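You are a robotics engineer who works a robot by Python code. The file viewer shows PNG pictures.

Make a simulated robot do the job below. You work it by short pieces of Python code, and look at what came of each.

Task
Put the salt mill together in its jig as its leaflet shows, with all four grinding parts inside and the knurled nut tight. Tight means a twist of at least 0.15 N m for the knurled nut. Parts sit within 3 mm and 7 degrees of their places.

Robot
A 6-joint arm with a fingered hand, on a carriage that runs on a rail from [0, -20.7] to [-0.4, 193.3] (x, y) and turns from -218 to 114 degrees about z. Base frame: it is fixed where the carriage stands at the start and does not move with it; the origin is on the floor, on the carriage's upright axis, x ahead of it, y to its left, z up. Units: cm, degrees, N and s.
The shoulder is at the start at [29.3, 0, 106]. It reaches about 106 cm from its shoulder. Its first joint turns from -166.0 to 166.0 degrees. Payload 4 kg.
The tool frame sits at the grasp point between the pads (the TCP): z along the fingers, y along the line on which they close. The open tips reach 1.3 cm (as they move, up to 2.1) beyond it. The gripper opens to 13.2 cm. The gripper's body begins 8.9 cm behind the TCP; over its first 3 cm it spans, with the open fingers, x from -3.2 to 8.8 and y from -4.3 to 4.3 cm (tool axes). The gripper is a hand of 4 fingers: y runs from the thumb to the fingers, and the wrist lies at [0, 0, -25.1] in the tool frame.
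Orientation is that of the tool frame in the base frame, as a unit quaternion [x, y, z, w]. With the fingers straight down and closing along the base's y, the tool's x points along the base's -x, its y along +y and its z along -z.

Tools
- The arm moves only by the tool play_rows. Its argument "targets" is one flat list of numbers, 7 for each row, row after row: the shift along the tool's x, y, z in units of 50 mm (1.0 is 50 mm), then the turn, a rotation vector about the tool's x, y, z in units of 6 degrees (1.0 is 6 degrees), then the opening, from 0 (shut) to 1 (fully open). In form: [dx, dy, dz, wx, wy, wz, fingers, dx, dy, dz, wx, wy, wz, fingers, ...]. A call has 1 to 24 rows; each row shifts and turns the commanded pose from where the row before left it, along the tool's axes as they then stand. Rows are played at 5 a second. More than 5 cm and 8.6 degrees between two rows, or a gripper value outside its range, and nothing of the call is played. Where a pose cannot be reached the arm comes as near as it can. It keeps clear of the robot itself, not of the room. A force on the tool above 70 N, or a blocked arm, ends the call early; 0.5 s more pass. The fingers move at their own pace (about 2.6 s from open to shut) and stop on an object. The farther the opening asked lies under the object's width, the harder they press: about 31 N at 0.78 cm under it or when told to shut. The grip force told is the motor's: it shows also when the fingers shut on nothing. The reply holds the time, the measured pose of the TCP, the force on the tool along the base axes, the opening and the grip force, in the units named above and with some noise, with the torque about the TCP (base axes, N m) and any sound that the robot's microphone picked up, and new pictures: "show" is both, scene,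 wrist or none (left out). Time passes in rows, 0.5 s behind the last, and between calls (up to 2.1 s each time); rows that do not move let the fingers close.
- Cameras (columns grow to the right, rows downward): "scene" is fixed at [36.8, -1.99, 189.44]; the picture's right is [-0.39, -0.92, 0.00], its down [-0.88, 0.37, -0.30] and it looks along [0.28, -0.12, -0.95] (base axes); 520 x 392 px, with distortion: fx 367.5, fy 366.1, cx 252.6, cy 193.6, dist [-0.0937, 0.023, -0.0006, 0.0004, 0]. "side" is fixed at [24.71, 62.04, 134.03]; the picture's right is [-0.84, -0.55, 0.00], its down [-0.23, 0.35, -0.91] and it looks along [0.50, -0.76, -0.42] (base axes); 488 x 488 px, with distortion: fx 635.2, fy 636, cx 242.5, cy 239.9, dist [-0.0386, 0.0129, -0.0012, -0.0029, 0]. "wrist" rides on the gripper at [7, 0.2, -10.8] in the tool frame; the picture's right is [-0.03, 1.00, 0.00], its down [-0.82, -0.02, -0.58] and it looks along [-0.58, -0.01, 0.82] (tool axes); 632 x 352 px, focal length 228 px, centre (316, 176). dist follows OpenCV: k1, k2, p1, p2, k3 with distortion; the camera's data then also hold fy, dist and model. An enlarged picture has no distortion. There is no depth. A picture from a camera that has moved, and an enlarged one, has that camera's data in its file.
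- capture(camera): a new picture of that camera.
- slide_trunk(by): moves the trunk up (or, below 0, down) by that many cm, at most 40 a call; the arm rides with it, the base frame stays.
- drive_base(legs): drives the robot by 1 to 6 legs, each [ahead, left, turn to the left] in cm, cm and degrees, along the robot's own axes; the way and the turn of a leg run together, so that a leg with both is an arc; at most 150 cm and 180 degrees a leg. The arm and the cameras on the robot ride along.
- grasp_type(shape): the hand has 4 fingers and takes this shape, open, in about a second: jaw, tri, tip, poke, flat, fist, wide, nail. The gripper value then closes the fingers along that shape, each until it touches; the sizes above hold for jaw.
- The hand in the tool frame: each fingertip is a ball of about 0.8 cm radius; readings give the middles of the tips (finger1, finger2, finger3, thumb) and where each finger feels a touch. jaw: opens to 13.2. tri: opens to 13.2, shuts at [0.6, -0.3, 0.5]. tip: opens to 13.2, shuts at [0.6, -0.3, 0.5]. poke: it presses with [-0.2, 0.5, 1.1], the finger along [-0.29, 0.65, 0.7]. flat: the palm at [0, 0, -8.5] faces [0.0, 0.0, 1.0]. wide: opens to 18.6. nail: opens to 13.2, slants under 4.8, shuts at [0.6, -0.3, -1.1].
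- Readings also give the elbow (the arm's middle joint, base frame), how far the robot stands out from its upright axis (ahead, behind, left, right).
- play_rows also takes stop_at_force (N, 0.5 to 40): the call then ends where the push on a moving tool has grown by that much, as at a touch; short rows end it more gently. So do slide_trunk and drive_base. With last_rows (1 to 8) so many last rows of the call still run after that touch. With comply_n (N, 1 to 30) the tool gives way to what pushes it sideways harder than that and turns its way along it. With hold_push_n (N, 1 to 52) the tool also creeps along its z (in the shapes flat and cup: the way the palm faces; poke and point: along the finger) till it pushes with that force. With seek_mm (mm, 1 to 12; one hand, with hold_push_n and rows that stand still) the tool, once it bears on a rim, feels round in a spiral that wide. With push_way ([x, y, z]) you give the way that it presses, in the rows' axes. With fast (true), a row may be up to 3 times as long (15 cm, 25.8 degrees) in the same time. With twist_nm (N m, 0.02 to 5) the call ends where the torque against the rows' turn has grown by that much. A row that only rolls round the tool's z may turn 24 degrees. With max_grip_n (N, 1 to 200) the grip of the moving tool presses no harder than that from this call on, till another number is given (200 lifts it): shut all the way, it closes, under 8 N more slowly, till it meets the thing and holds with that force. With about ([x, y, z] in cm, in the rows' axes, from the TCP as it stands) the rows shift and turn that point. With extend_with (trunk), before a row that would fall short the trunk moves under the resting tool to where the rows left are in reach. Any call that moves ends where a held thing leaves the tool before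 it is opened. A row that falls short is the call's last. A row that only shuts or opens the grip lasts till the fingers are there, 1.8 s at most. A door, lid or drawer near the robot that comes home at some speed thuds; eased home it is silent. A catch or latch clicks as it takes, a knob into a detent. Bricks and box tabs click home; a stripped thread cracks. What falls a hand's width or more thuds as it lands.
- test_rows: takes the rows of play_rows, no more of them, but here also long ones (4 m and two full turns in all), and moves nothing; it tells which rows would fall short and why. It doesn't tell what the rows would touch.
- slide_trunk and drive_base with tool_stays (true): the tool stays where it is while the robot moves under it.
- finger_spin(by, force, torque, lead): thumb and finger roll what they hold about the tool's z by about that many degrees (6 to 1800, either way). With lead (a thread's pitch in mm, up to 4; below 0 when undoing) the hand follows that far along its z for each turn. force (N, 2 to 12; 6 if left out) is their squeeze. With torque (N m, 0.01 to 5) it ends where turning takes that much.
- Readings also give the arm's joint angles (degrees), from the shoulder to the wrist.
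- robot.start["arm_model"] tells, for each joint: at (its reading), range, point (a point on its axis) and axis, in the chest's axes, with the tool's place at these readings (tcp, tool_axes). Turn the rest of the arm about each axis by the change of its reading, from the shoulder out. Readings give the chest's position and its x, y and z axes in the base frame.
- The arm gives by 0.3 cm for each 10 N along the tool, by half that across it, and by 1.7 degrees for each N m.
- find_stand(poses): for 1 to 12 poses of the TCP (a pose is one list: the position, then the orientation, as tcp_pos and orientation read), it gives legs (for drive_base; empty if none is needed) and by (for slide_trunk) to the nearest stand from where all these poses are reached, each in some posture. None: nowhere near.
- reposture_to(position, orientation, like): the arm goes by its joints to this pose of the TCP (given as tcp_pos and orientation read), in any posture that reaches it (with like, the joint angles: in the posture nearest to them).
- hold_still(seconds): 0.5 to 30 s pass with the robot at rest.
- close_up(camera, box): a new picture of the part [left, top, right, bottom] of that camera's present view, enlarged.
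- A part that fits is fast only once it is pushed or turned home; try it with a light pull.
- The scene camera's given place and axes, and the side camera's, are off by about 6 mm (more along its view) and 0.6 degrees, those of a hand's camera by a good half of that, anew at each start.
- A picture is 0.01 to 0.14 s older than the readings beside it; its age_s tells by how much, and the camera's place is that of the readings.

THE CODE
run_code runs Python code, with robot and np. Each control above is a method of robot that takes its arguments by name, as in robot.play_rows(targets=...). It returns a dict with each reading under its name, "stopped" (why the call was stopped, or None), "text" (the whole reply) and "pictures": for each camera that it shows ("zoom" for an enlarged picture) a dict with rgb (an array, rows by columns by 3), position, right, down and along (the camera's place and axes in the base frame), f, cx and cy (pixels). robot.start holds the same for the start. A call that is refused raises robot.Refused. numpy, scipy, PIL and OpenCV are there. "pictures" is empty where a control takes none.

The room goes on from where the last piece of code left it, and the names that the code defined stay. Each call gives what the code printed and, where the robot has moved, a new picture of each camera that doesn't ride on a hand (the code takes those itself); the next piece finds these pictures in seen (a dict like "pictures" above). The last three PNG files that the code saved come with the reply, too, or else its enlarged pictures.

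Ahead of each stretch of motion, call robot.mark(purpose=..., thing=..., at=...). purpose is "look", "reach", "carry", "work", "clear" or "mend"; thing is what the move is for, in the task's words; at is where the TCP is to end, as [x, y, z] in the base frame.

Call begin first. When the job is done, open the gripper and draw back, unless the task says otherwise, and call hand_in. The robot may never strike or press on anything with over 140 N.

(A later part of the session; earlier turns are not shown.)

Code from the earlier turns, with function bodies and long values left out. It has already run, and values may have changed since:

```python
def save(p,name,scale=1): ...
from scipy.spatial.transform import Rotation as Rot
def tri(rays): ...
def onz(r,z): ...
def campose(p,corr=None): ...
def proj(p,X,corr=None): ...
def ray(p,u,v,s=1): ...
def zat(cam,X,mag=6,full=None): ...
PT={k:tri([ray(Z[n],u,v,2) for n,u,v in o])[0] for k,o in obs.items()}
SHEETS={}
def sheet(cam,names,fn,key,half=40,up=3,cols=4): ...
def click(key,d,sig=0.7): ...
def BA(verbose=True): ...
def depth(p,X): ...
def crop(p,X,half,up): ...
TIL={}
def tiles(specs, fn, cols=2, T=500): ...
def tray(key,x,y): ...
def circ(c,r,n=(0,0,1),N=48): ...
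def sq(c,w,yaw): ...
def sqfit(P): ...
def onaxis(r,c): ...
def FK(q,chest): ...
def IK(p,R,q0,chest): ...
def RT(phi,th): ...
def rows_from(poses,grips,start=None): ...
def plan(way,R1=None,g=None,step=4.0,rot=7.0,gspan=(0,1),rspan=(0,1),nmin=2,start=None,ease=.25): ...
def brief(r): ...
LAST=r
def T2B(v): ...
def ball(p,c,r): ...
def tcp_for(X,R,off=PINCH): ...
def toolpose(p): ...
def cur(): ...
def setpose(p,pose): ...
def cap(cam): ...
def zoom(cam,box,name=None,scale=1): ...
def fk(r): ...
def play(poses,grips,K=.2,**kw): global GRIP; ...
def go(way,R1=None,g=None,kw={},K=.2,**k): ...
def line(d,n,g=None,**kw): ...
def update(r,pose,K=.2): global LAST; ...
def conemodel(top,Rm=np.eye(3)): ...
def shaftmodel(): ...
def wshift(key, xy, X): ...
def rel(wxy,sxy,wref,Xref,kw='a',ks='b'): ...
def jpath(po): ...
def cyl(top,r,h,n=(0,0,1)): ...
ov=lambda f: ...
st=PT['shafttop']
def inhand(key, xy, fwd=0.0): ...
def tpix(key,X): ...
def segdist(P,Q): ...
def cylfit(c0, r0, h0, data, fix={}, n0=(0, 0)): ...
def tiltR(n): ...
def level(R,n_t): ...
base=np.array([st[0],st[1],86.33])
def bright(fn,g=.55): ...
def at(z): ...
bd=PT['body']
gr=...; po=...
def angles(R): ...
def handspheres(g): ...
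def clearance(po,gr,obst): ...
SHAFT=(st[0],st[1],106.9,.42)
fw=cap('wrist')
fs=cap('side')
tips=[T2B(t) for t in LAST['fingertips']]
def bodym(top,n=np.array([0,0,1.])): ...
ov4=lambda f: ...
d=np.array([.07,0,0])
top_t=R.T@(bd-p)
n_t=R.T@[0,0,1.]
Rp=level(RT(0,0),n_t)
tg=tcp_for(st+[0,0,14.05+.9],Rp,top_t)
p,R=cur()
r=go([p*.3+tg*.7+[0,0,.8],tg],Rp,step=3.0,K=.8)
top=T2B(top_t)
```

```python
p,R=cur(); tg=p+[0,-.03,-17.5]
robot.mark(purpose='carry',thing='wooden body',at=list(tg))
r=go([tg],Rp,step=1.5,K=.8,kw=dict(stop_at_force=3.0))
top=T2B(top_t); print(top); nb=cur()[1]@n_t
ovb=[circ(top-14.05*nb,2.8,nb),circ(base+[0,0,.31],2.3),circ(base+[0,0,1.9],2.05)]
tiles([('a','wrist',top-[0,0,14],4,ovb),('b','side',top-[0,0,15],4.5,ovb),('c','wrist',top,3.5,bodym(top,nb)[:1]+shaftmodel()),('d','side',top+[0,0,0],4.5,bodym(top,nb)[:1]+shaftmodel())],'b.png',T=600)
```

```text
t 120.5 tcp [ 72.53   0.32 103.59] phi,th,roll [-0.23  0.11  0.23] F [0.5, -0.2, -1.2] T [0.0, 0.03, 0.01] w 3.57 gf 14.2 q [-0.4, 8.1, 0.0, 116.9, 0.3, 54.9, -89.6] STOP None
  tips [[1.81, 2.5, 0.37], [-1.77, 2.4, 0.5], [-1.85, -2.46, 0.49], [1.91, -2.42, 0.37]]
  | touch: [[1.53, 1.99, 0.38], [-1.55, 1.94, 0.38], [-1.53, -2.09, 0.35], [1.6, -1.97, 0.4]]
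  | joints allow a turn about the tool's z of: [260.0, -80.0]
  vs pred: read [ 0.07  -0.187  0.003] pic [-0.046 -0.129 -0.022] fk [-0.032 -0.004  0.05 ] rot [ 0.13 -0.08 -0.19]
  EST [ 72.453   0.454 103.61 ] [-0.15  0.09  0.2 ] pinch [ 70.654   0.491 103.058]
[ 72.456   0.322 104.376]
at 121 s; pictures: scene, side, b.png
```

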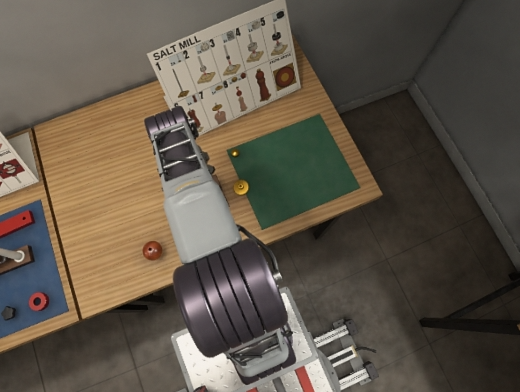

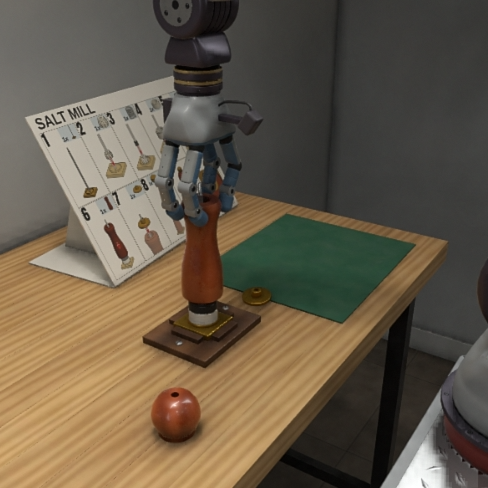

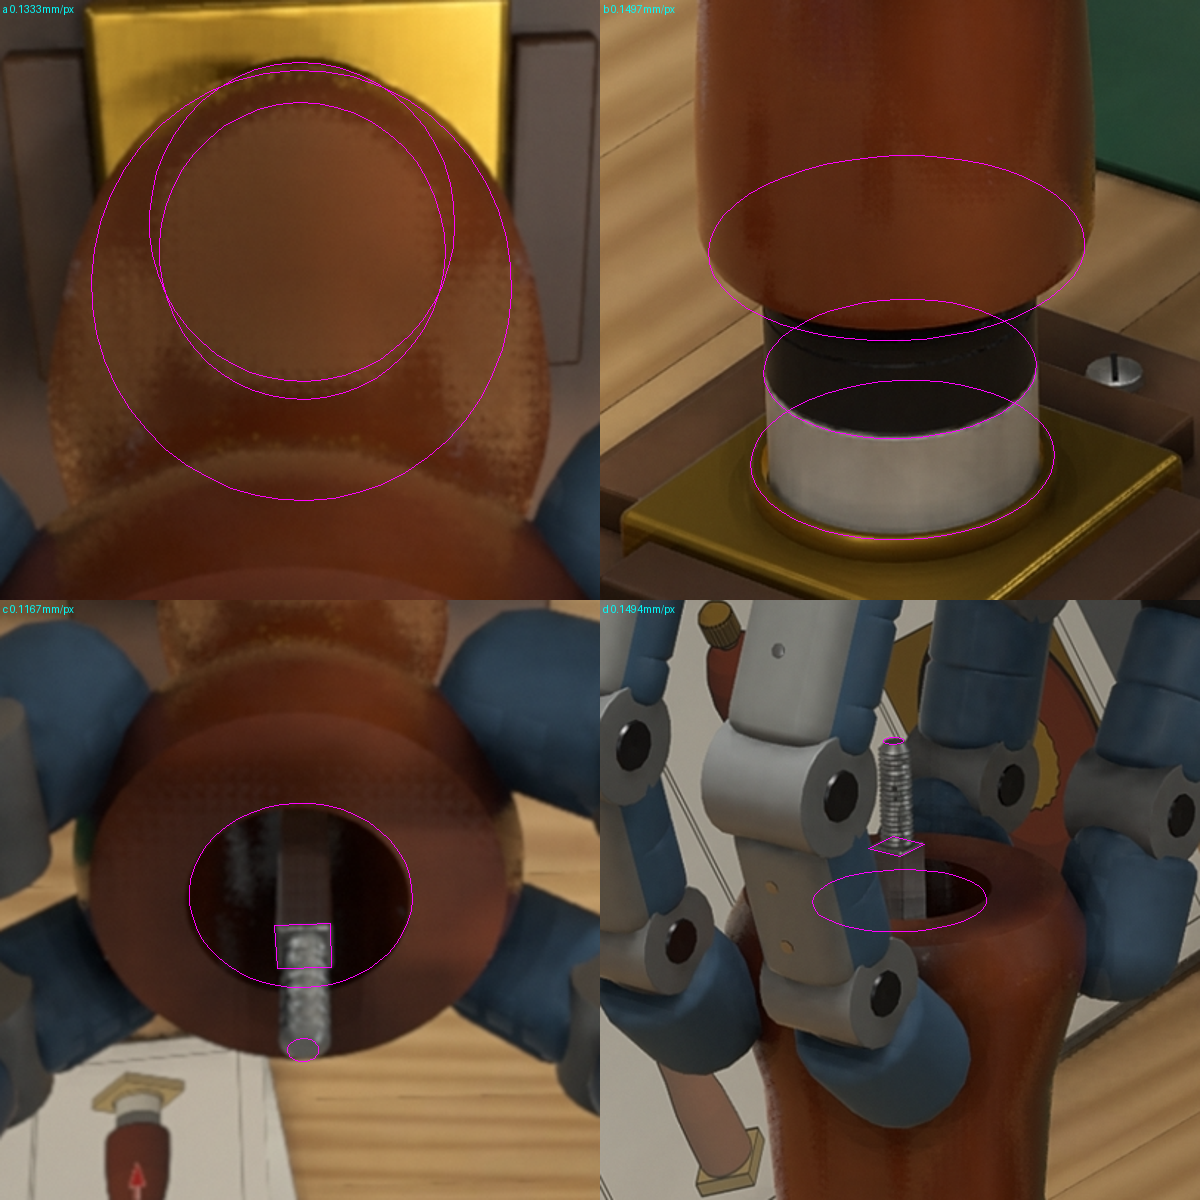

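```python
p,R=cur(); d=np.array([0,.04,0])
zs=[-.25,-.5,-.7,-.9,-1.1,-1.4,-1.8,-2.1,-2.4,-2.8,-3.2,-3.5,-3.7,-3.85,-4.0,-4.1,-4.2,-4.3,-4.4,-4.5]
po=[(p+d+[0,0,z],Rp) for z in zs]
robot.mark(purpose='carry',thing='wooden body',at=list(p+d+[0,0,-4.2]))
r=play(po,[0]*len(po),K=.8,stop_at_force=4.0)
top=T2B(top_t); print(top); nb=cur()[1]@n_t
ovb=[circ(base,2.7)]
tiles([('a','wrist',top-[0,0,14],4.5,ovb),('b','side',top-[0,0,13],4.5,ovb),('c','wrist',top,3.5,bodym(top,nb)[:1]+shaftmodel()),('d','side',top+[0,0,2],6,bodym(top,nb)[:1]+shaftmodel())],'b.png',T=600)
```

```text
t 125.2 tcp [72.54  0.49 99.39] phi,th,roll [ 0.23 -0.11  0.23] F [0.5, -0.4, 1.0] T [0.02, 0.01, 0.02] w 3.55 gf 14.2 q [-0.6, 11.5, 0.0, 120.1, 0.2, 48.5, -89.8] STOP stopped in row 20: the force on the tool changed by as much as was asked; the commanded pose now lies on the row's line, as far along as the tool got
  tips [[1.84, 2.43, 0.52], [-1.77, 2.4, 0.5], [-1.85, -2.46, 0.49], [1.91, -2.42, 0.37]]
  | touch: [[1.54, 2.0, 0.46], [-1.57, 1.95, 0.33], [-1.49, -2.09, 0.37], [1.58, -2.01, 0.46]]
  | joints allow a turn about the tool's z of: [260.0, -80.0]
  | stopped in row 20: the force on the tool changed by as much as was asked; the commanded pose now lies on the row's line, as far along as the tool got
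  vs pred: read [ 0.062 -0.087  0.08 ] pic [ 0.038  0.007 -0.073] fk [-0.032  0.034 -0.018] rot [0. 0. 0.]
  EST [72.478  0.577 99.31 ] [ 0.25 -0.09  0.18] pinch [70.677  0.601 98.763]
[ 72.485   0.445 100.075]
at 125 s; pictures: scene, side, b.png
```

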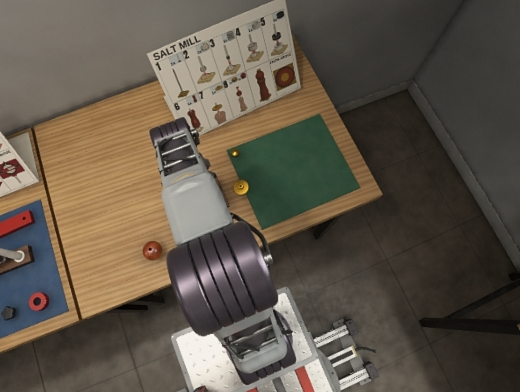

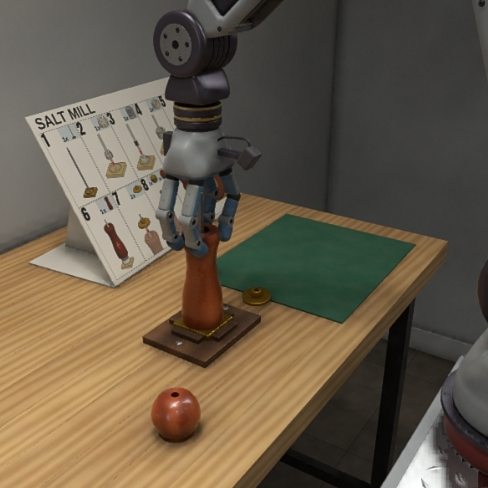

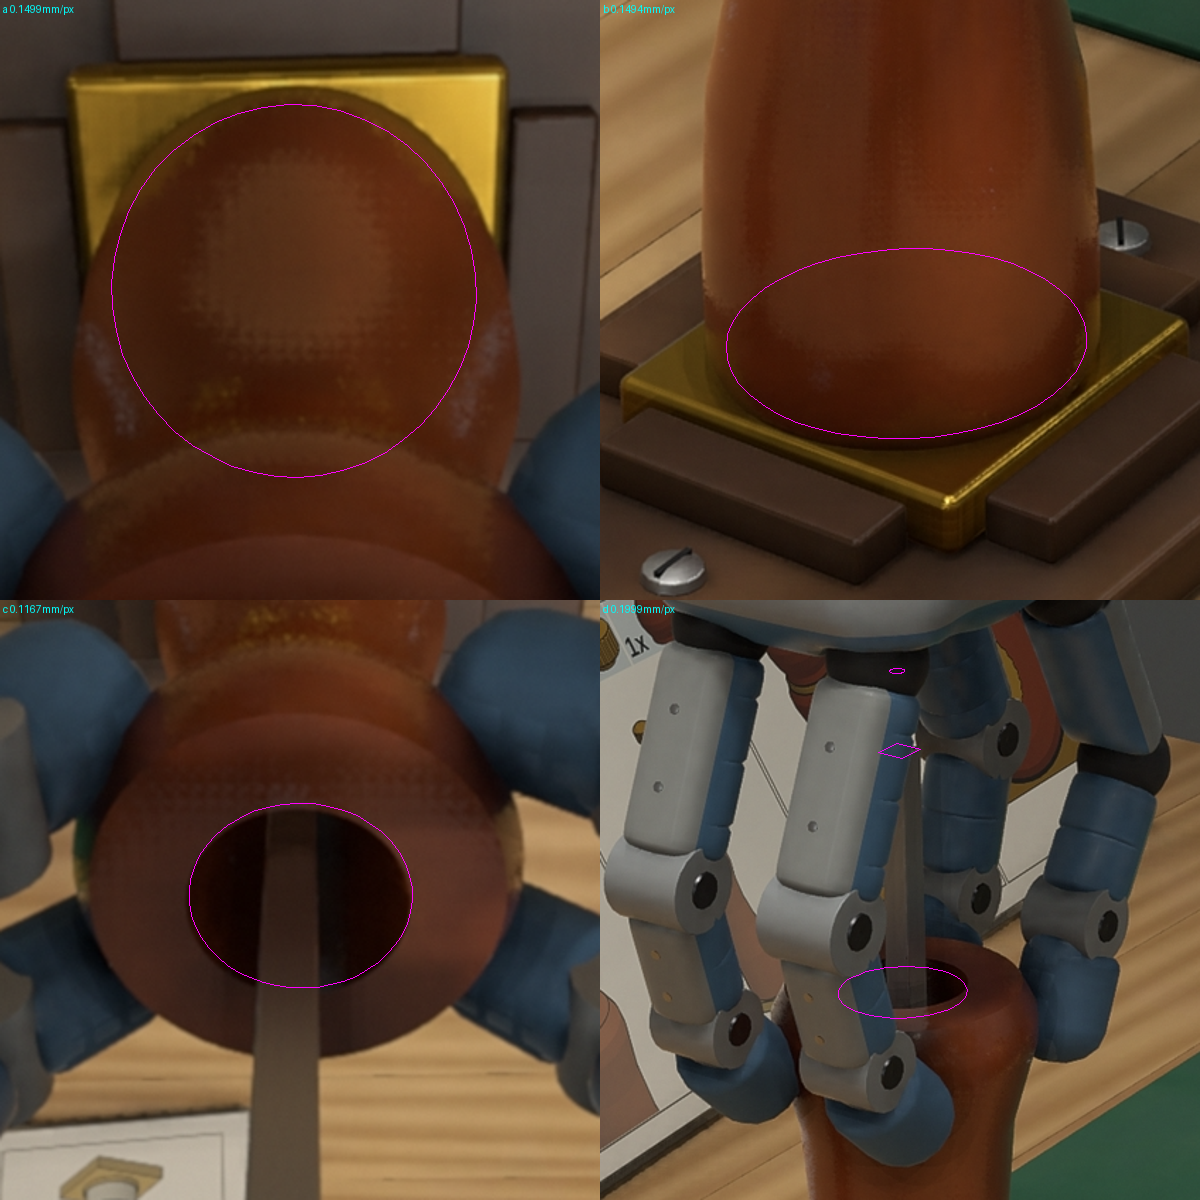

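```python
pl=PT['plate']; print(pl)
tiles([('ps','scene',pl-[0,0,.8],2.7),('pd','side',pl-[0,0,.8],2.7)],'b.png',T=800); bright('b.png',.75)
```

```text
[ 71.321 -11.96   85.76 ]
at 125 s; pictures: b.png
```

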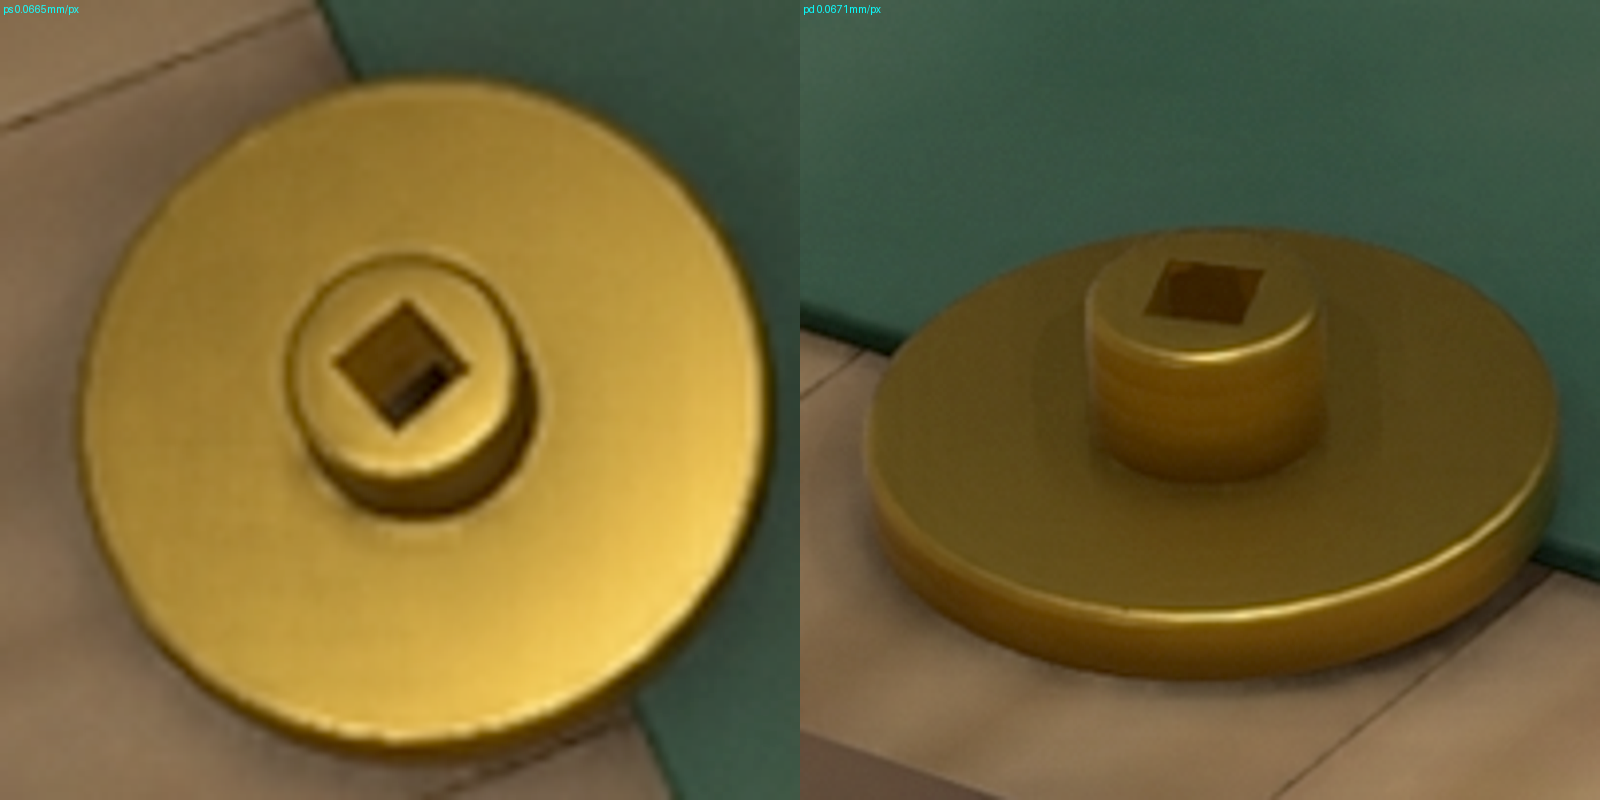

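```python
PF=cylfit(pl-[0,0,1.05],2.3,.5,[('ps','top',[(435,72),(76,420),(773,385),(400,745),(180,185),(680,172)]),('ps','bot',[(420,765),(660,675),(250,722)]),
('pd','top',[(1230,227),(864,435),(1560,415),(1200,620),(1000,272),(1450,270),(1000,581),(1420,580)]),('pd','bot',[(1200,681),(1000,641),(1420,640)])])
pc,pn,pr_,ph=PF
hole=tri([tray('ps',401,366),tray('pd',1204,292)]); print(hole,(hole[0]-pc)@pn)
def onplane(r,c,n): o,d=r; return o+d*((c-o)@n)/(d@n)
Rt=tiltR(pn)
for k,Q in(('ps',[(407,297),(472,369),(396,434),(330,363)]),('pd',[(1167,260),(1266,269),(1243,326),(1142,316)])):
    print(sqfit([Rt.T@(onplane(tray(k,*q),hole[0],pn)-hole[0]) for q in Q]))
TIL['x']=SHEETS['w3','plate']
print(sqfit([Rt.T@(onplane(tray('x',*q),hole[0],pn)-hole[0]) for q in[(948,128),(1146,202),(1067,250),(868,179)]]))
```

```text
top [ 71.316 -12.09   84.756] tilt x,y deg [-0.893  5.346] r 2.334 h 0.488 rms 1.82
(array([ 71.313, -11.955,  85.791]), [0.002, 0.002]) 1.0431197797439613
(array([ 0.003, -0.001, -0.   ]), np.float64(0.6679321981841837), np.float64(18.318673840714226))
(array([-0.01 ,  0.005,  0.   ]), np.float64(0.6843577345877161), np.float64(19.900266483455702))
(array([-0.051,  0.088, -0.   ]), np.float64(0.6676730091937724), np.float64(18.791463869399447))
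at 125 s; pictures: none, as the robot has not moved
```

```python
p,R=cur()
robot.mark(purpose='clear',thing='wooden body',at=list(p+[0,0,10]))
r=robot.grasp_type(shape='nail'); GRIP=1.0; brief(r); update(r,(p,R),K=.2)
p,R=cur(); Rc=Rt@RT(10,0); boss=hole[0]
tg=tcp_for(boss+3.0*pn,Rc,np.array([1.8,0,.5]))
po,gr=plan([p+[0,0,14],p+[0,0,18],[tg[0],-13,120],[tg[0],-13.5,108],tg],Rc,g=.25,step=3.2,rspan=(.3,.8),gspan=(0,.5))
print(np.array([a for a,b in po]).round(1).tolist()); print(np.round(gr,2))
MILL=[SHAFT,(st[0],st[1],100.3,2.75),(st[0],st[1],91,3)]
print(clearance(po,gr,MILL)); print(jpath(po)); print(robot.test_rows(targets=rows_from(po,gr))['text'])
tiles([('a','wrist',top,5),('b','side',top-[0,0,4],12)],'b.png',T=700)
```

```text
t 126.1 tcp [72.54  0.51 99.37] phi,th,roll [0.23 0.   0.23] F [0.2, -0.1, 0.2] T [0.04, 0.01, 0.01] w 12.19 gf 0.1 q [-0.6, 11.5, 0.0, 120.1, 0.3, 48.4, -89.9] STOP None
  tips [[1.81, 7.18, 0.58], [-1.85, 7.08, 0.64], [-1.86, -7.25, 0.55], [1.78, -7.1, 0.68]]
  vs pred: read [ 0.062 -0.067  0.06 ] pic [ 0.045  0.016 -0.098] fk [ 0.011  0.067 -0.018] rot [ 0.05 -0.1   0.02]
  EST [72.484  0.583 99.308] [ 0.25 -0.08  0.19] pinch [70.683  0.607 98.76 ]
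[[72.5, 0.6, 99.9], [72.5, 0.6, 101.2], [72.5, 0.6, 103.2], [72.5, 0.4, 105.7], [72.5, 0.0, 108.8], [72.5, -0.9, 111.7], [72.6, -2.9, 114.0], [72.7, -5.8, 114.7], [72.8, -8.5, 113.3], [72.9, -10.3, 110.8], [73.0, -11.3, 107.9], [73.0, -11.9, 104.9], [73.0, -12.1, 101.8], [73.0, -12.1, 98.7], [73.0, -11.9, 95.7], [73.0, -11.7, 93.1], [73.0, -11.5, 91.2], [73.0, -11.4, 89.9], [73.0, -11.3, 89.3]]
[0.98 0.94 0.88 0.79 0.7  0.6  0.5  0.4  0.3  0.25 0.25 0.25 0.25 0.25 0.25 0.25 0.25 0.25 0.25]
[0.2, 1.0, 2.5, 3.5, 4.0, 3.5, 4.4, 5.8, 6.9, 7.1, 6.0, 5.6, 4.7, 3.4, 3.2, 3.0, 2.8, 2.6, 2.4]
[[-1, 11, 120, 0, 49, -90], [-1, 10, 119, 0, 51, -90], [-1, 9, 117, 0, 54, -90], [0, 7, 115, 0, 58, -90], [0, 5, 112, 0, 63, -91], [1, 4, 109, 0, 67, -92], [4, 3, 106, 0, 71, -95], [7, 4, 104, -1, 72, -99], [10, 5, 105, -2, 70, -103], [12, 6, 108, -3, 66, -106], [13, 8, 110, -3, 61, -107], [13, 9, 113, -4, 56, -108], [13, 11, 116, -6, 51, -108], [13, 13, 119, -7, 46, -108], [13, 16, 120, -8, 42, -107], [12, 19, 122, -8, 38, -106], [12, 21, 123, -9, 35, -105], [12, 22, 123, -9, 33, -104], [12, 23, 124, -10, 32, -104]]
every row is in reach
fingertips at the last pose, as now bent (base frame): [[70.0, -4.6, 88.1], [73.5, -4.0, 88.0], [76.0, -18.3, 89.5], [72.5, -18.9, 89.4]]
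at 126 s; pictures: scene, side, b.png
```

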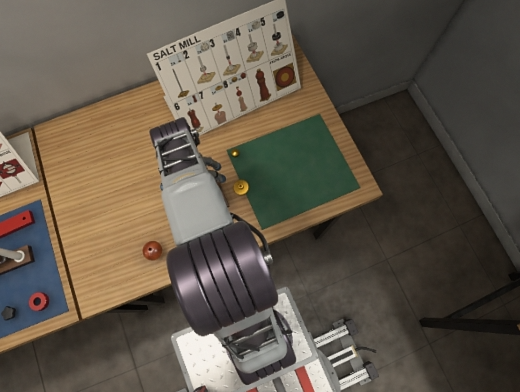

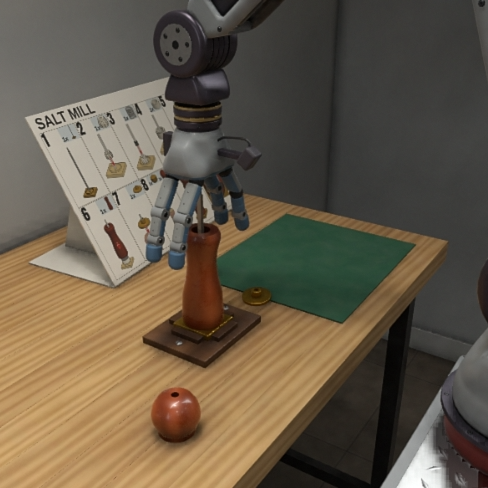

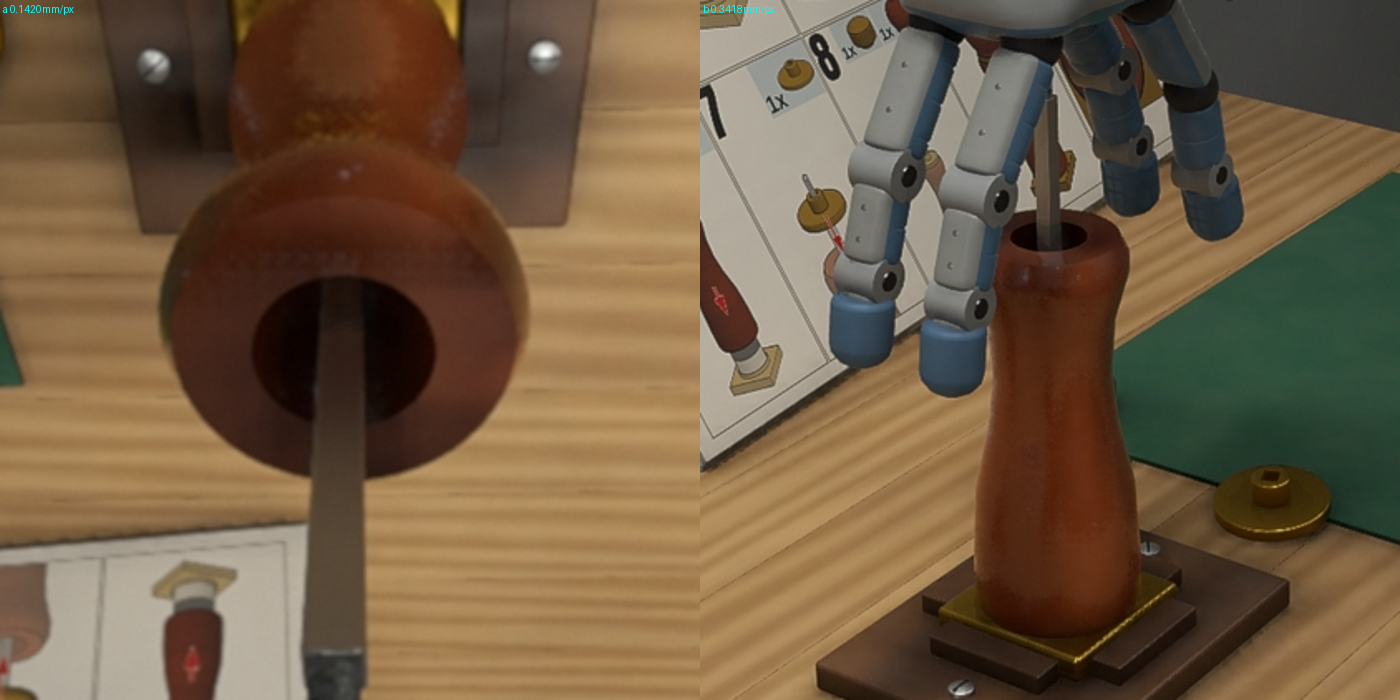

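```python
tg=tcp_for(boss+2.6*pn,Rc,np.array([1.8,0,.5]))
po,gr=plan([p+[0,0,13],p+[0,0,15],[tg[0],-14,117],[tg[0],-13.5,106],tg],Rc,g=.25,step=2.9,rspan=(.3,.8),gspan=(0,.5))
print(np.array([a for a,b in po]).round(1).tolist()); print(np.round(gr,2)); print(clearance(po,gr,MILL))
assert min(clearance(po,gr,MILL)[2:])>1.8
robot.mark(purpose='reach',thing='brass cap',at=list(tg))
r=play(po,gr,K=.8)
fw=cap('wrist'); fs=cap('side'); tips=[T2B(t) for t in LAST['fingertips']]
save(fw,'a.png',2)
def platem(hl,n=np.array([0,0,1.]),yaw=0): return [circ(hl,.79,n),circ(hl-1.04*n,2.33,n),hl+sq([0,0,0],.66,yaw)@(tiltR(n).T if n[2]<.99999 else np.eye(3))]
tiles([('a','wrist',boss+[0,0,1],5,ov4(fw)+platem(boss,pn,18.6)),('b','side',boss+[0,0,3],6,ov4(fs)+platem(boss,pn,18.6))],'b.png',T=800)
```

```text
[[72.5, 0.6, 99.9], [72.5, 0.6, 101.1], [72.5, 0.6, 102.9], [72.5, 0.4, 105.2], [72.5, -0.1, 108.0], [72.6, -1.3, 110.6], [72.6, -3.6, 112.2], [72.8, -6.4, 112.3], [72.9, -8.8, 111.0], [72.9, -10.6, 108.7], [73.0, -11.6, 106.1], [73.0, -12.1, 103.3], [73.0, -12.2, 100.5], [73.0, -12.2, 97.6], [73.0, -12.0, 94.8], [73.0, -11.8, 92.4], [73.0, -11.6, 90.6], [73.0, -11.4, 89.5], [73.0, -11.4, 88.9]]
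[0.98 0.94 0.88 0.79 0.7  0.6  0.5  0.4  0.3  0.25 0.25 0.25 0.25 0.25 0.25 0.25 0.25 0.25 0.25]
[0.2, 0.9, 2.3, 3.3, 3.7, 3.0, 3.1, 4.0, 5.3, 5.9, 5.5, 5.5, 4.1, 3.4, 3.3, 3.0, 2.8, 2.5, 2.4]
t 130.5 tcp [ 72.95 -11.35  88.96] phi,th,roll [ 9.77 -0.12 -5.4 ] F [0.1, 0.9, -0.3] T [0.0, 0.0, 0.0] w 3.33 gf 0.0 q [11.8, 22.9, 0.0, 123.7, -9.9, 31.9, -103.2] STOP None
  tips [[1.74, 2.51, -1.11], [-1.69, 2.42, -1.03], [-1.81, -2.44, -1.07], [1.87, -2.47, -1.1]]
  | joints allow a turn about the tool's z of: [270.0, -70.0]
  vs pred: read [-0.087  0.003  0.084] pic [-0.203 -0.12  -0.035] fk [-0.064 -0.003  0.066] rot [-0.08  0.09 -0.26]
  EST [ 72.967 -11.366  88.922] [ 9.8  -0.14 -5.48] pinch [ 71.196 -11.695  88.376]
at 131 s; pictures: scene, side, a.png, b.png
```

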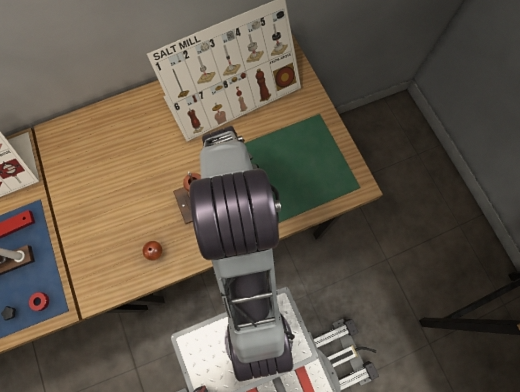

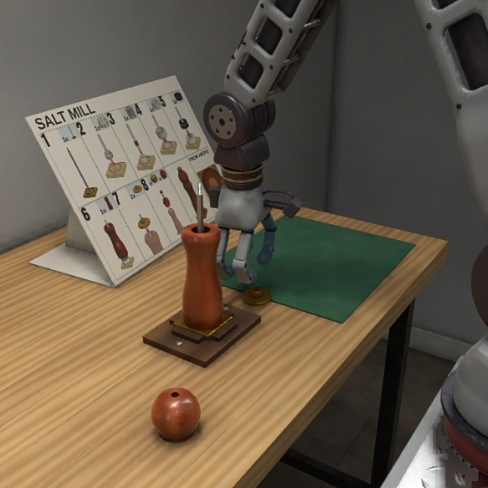

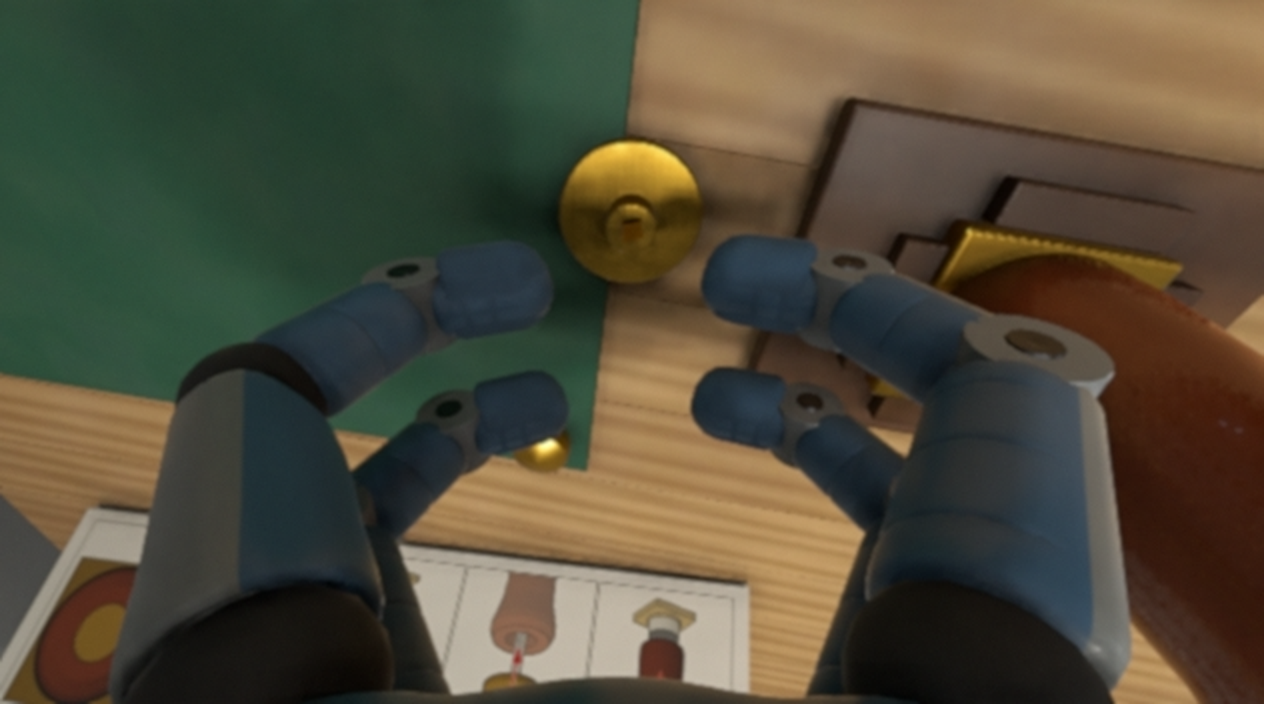

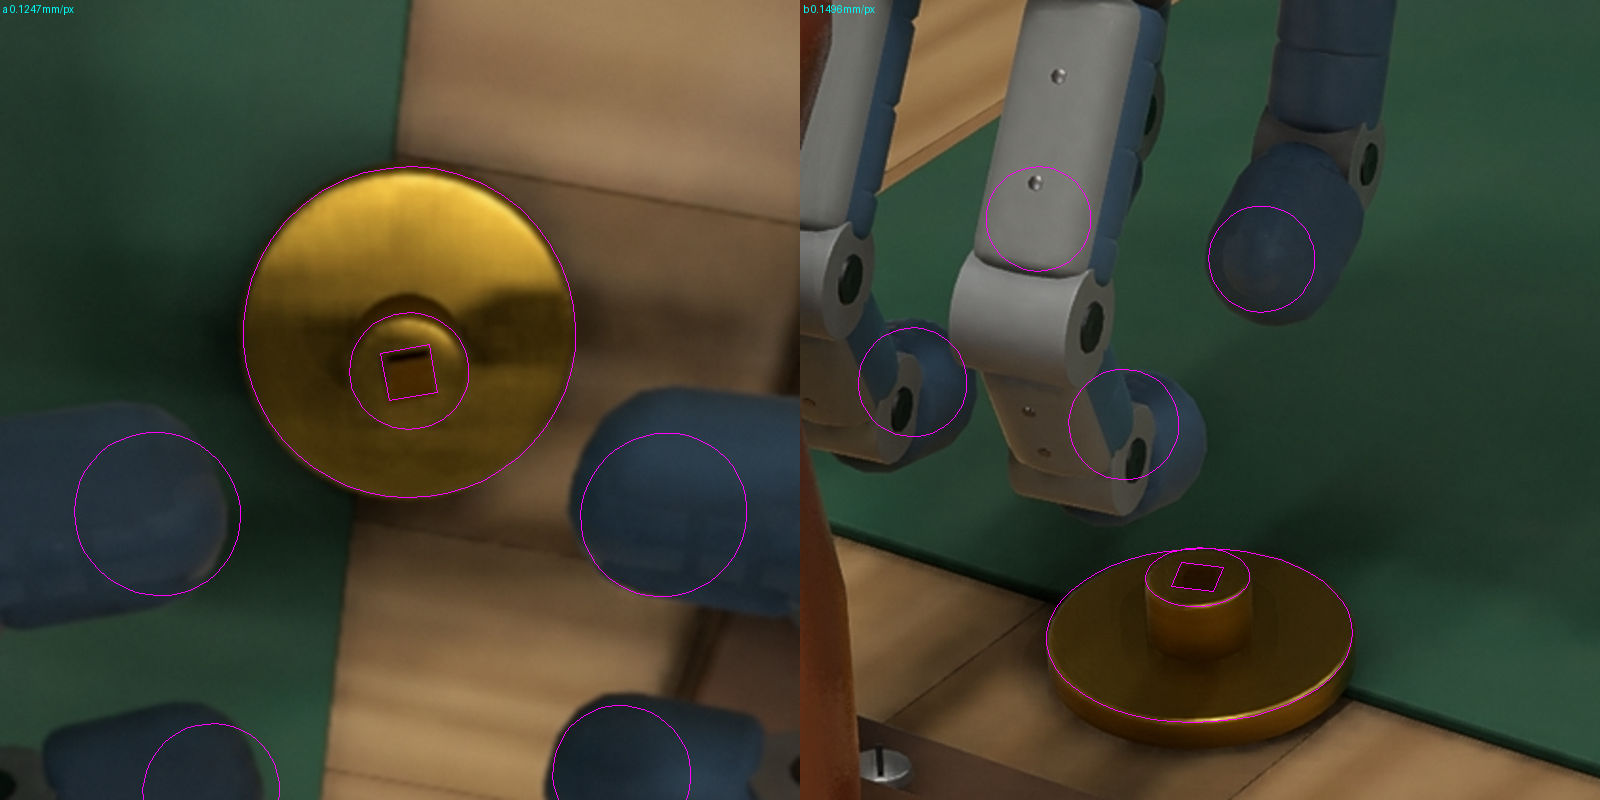

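```python
PN=np.array([1.8,-.12,-1.0]); Rc=Rt@RT(0,0)
p,R=cur()
def at(hh): return tcp_for(pc+hh*pn,Rc,PN)
po,gr=plan([at(3.0),at(1.9)],Rc,g=.2,step=.9,rot=4)
po+=[(at(hh),Rc) for hh in(1.7,1.55,1.45,1.37,1.29,1.21,1.13,1.05,.97,.89,.81,.73)]; gr+=[.2]*12
print(len(po),clearance(po,gr,MILL))
robot.mark(purpose='reach',thing='brass cap',at=list(at(1.1)))
r=play(po,gr,K=.8,stop_at_force=2.0)
print('pinch over disc',(T2B(PN)-pc)@pn, cur()[1].T@(boss-cur()[0]))
tiles([('a','wrist',boss,3.5,platem(boss,pn,18.6)),('b','side',boss+[0,0,0],4.5,platem(boss,pn,18.6))],'b.png',T=800)
```

```text
17 [2.4, 2.7, 3.0, 3.3, 3.2, 3.1, 3.1, 3.1, 3.0, 3.0, 3.0, 3.0, 3.0, 3.0, 2.9, 2.9, 2.9]
t 134.6 tcp [ 73.2  -12.04  84.57] phi,th,roll [ 0.31  0.79 -5.5 ] F [0.5, 0.2, -0.7] T [0.01, 0.0, 0.02] w 2.76 gf 0.1 q [12.5, 28.2, 0.0, 124.5, -12.1, 25.8, -92.1] STOP None
  tips [[1.86, 2.16, -1.07], [-1.75, 2.17, -1.07], [-1.83, -2.21, -1.01], [1.81, -2.21, -1.08]]
  | joints allow a turn about the tool's z of: [260.0, -80.0]
  vs pred: read [ 0.08  -0.045  0.066] pic [-0.013 -0.145 -0.084] fk [-0.106  0.057  0.016] rot [-0.18  0.12  0.37]
  EST [ 73.082 -11.99   84.517] [ 0.26  0.81 -5.5 ] pinch [ 71.29  -12.023  83.942]
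pinch over disc 0.746220712220001 [ 1.751 -0.08  -1.297]
at 135 s; pictures: scene, side, b.png
```

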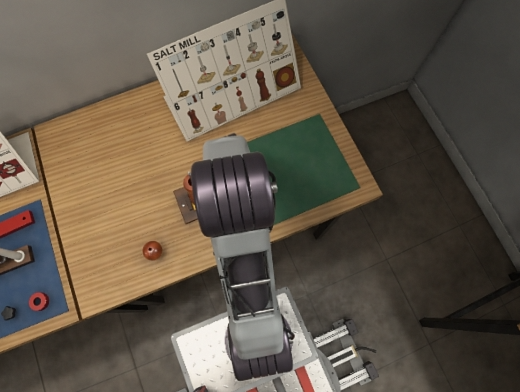

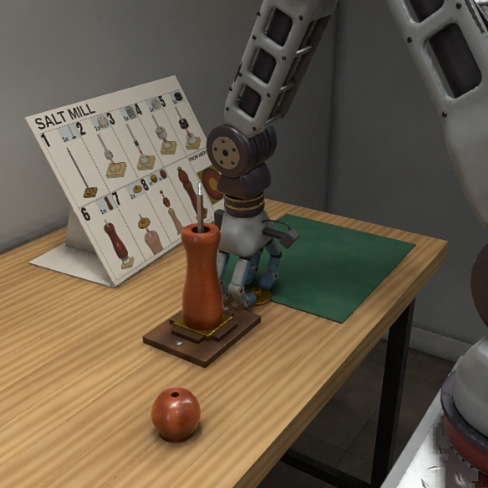

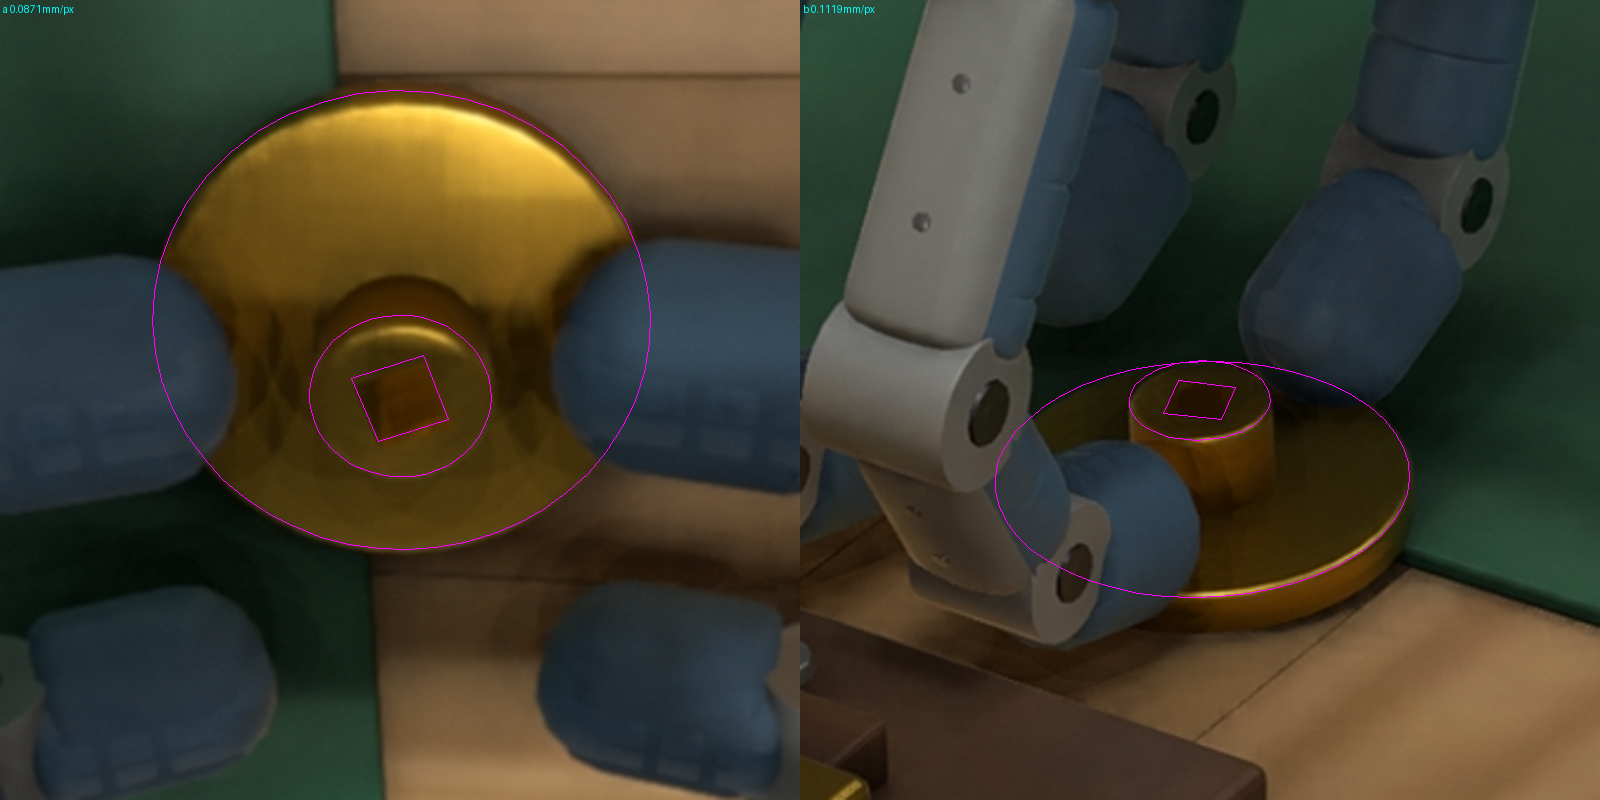

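```python
p,R=cur()
po=[(p-pn*.07*i,R) for i in range(1,7)]
robot.mark(purpose='reach',thing='brass cap',at=list(p-pn*.2))
r=play(po,[.2]*6,K=.8,stop_at_force=1.8)
print('pinch over disc',(T2B(PN)-pc)@pn)
p,R=cur()
r=play([(p+pn*.02,R)]*7,[0]*7,K=.3,max_grip_n=9)
tiles([('a','wrist',boss,3.,platem(boss,pn,18.6)),('b','side',boss+[0,0,0],4.,platem(boss,pn,18.6))],'b.png',T=800)
```

```text
t 135.7 tcp [ 73.02 -12.13  84.49] phi,th,roll [ 0.31  0.79 -5.5 ] F [-0.1, 0.1, 0.3] T [0.02, -0.02, 0.03] w 2.72 gf 0.0 q [12.5, 28.3, 0.0, 124.5, -12.1, 25.7, -92.0] STOP stopped in row 3: the force on the tool changed by as much as was asked; the commanded pose now lies on the row's line, as far along as the tool got
  tips [[1.89, 2.1, -1.06], [-1.75, 2.17, -1.07], [-1.83, -2.21, -1.01], [1.81, -2.21, -1.08]]
  | touch: [-, -, -, [1.77, -2.28, -0.35]]
  | joints allow a turn about the tool's z of: [260.0, -80.0]
  | stopped in row 3: the force on the tool changed by as much as was asked; the commanded pose now lies on the row's line, as far along as the tool got
  vs pred: read [ 0.001 -0.124  0.031] pic [-0.012 -0.126 -0.029] fk [ 0.002  0.075 -0.007] rot [0. 0. 0.]
  EST [ 73.019 -12.006  84.459] [ 0.29  0.79 -5.53] pinch [ 71.227 -12.041  83.884]
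pinch over disc 0.6881924911469597
t 137.6 tcp [ 73.01 -12.15  84.54] phi,th,roll [ 0.31  0.79 -5.5 ] F [-0.4, 0.1, -0.3] T [-0.01, 0.02, -0.01] w 0.56 gf 8.8 q [12.5, 28.2, 0.0, 124.5, -12.1, 25.8, -92.1] STOP None
  tips [[1.79, 1.46, -1.14], [-1.83, 0.6, -1.05], [-1.76, -0.64, -1.07], [1.89, -1.4, -1.09]]
  | mean force: [-0.1, -0.04, 0.64]
  | touch: [[1.81, 0.81, -1.1], -, -, [1.67, -0.8, -1.07]]
  | joints allow a turn about the tool's z of: [260.0, -80.0]
  vs pred: read [-0.009 -0.146  0.061] pic [-0.019 -0.145  0.003] fk [-0.005  0.066  0.052] rot [-0.01  0.01  0.06]
  EST [ 73.017 -12.008  84.493] [ 0.31  0.79 -5.53] pinch [ 71.225 -12.043  83.918]
at 138 s; pictures: scene, side, b.png
```

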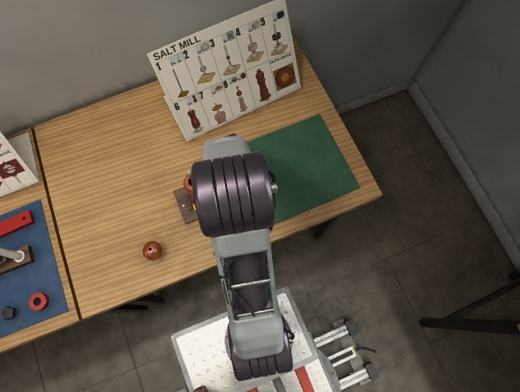

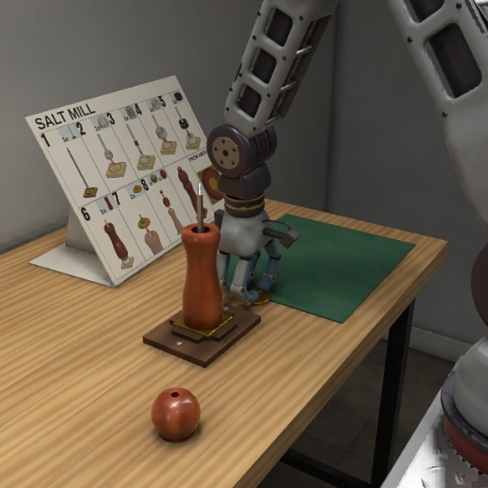

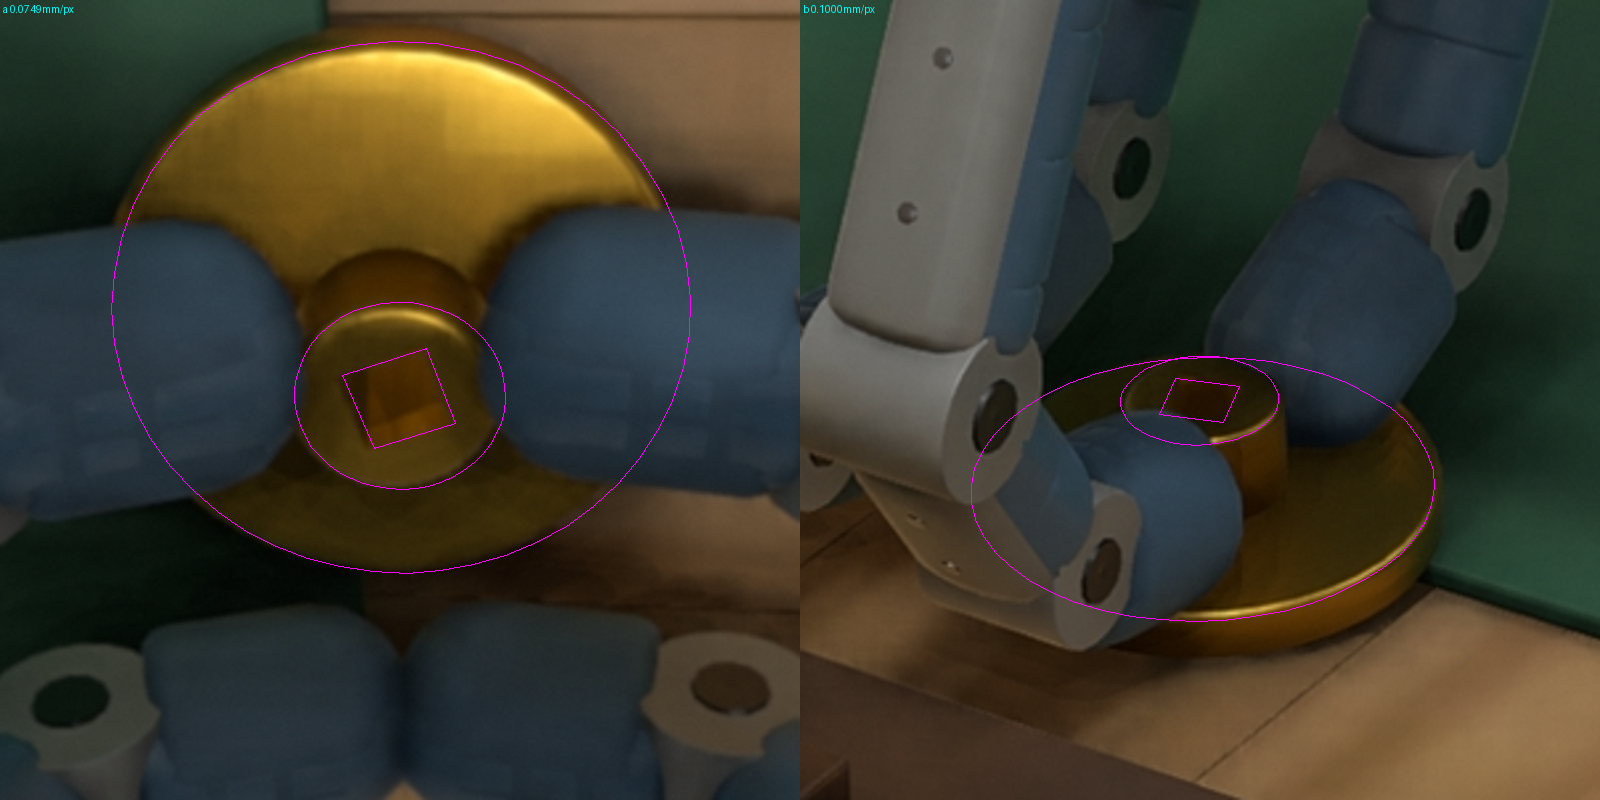

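```python
p,R=cur(); top_t=R.T@(boss+[-.02,-.04,0]-p); n_t=R.T@pn
Rp=Rot.from_euler('z',-(18.6-.1),degrees=True).as_matrix()@Rt.T@R; print(angles(Rp),top_t)
tg=tcp_for(st+[0,0,1.53+.8],Rp,top_t)
po,gr=plan([p+[0,-.5,16],p+[0,-1,31],tg+[0,0,7],tg],Rp,step=3.4,rspan=(.3,.9))
print(np.array([a+b@top_t for a,b in po]).round(1).tolist()); print(clearance(po,gr,MILL))
t=robot.test_rows(targets=rows_from(po,gr))['text']; print(t); assert t.startswith('every')
```

```text
[-18.15  -0.08  -0.17] [ 1.706 -0.103 -1.318]
[[71.3, -12.0, 86.6], [71.3, -12.1, 88.4], [71.3, -12.1, 91.1], [71.3, -12.1, 94.5], [71.3, -12.0, 97.8], [71.4, -11.7, 101.2], [71.4, -11.0, 104.5], [71.5, -10.0, 107.7], [71.7, -8.4, 110.6], [71.9, -5.9, 112.8], [72.2, -2.6, 113.2], [72.4, -0.4, 111.7], [72.5, 0.3, 110.0], [72.5, 0.4, 109.2]]
[2.9, 3.3, 3.9, 4.0, 4.6, 4.5, 4.9, 5.3, 5.2, 5.3, 3.6, 1.8, 0.2, -0.6]
every row is in reach
fingertips at the last pose, as now bent (base frame): [[73.0, 1.7, 109.1], [76.1, -0.2, 109.1], [75.7, -1.3, 109.1], [72.1, -0.9, 109.1]]
at 138 s; pictures: scene, side
```

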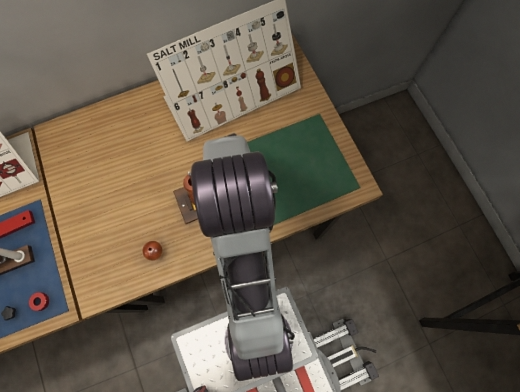

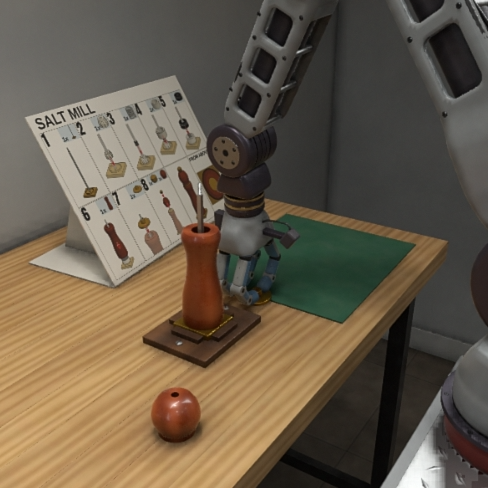

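```python
robot.mark(purpose='carry',thing='brass cap',at=list(tg))
r=play(po,gr,K=.8)
top=T2B(top_t); print(top)
tiles([('a','wrist',top-[0,0,1.5],3.4,platem(top,yaw=.1)+[[st,st-[0,0,6]]]),('b','side',top-[0,0,1.5],3.4,platem(top,yaw=.1)+shaftmodel())],'b.png',T=800)
tiles([('c','wrist',top,1.1),('d','wrist',st-[0,0,6],3,[[st,st-[0,0,7]],sq(st-[0,0,6.6],.6,.1)])],'a.png',T=600); bright('a.png',.7)
```

```text
t 140.9 tcp [ 74.08  -0.08 107.92] phi,th,roll [-18.64   0.04  -0.23] F [-0.8, -0.4, -0.6] T [-0.07, 0.02, -0.01] w 0.45 gf 9.1 q [0.0, 7.7, 0.0, 110.0, -0.2, 62.3, -71.4] STOP None
  tips [[1.79, 1.46, -1.14], [-1.83, 0.6, -1.05], [-1.76, -0.64, -1.07], [1.77, -1.24, -1.18]]
  | touch: [[1.73, 0.85, -1.0], -, -, [1.73, -0.69, -1.12]]
  | joints allow a turn about the tool's z of: [240.0, -100.0]
  vs pred: read [-0.037  0.003  0.013] pic [ 0.12  -0.047  0.219] fk [0.024 0.103 0.152] rot [-0.05 -0.11 -0.41]
  EST [ 74.134  -0.036 108.007] [-18.48   0.02  -0.18] pinch [ 72.436   0.561 107.456]
[ 72.484   0.411 109.324]
at 141 s; pictures: scene, side, b.png, a.png
```

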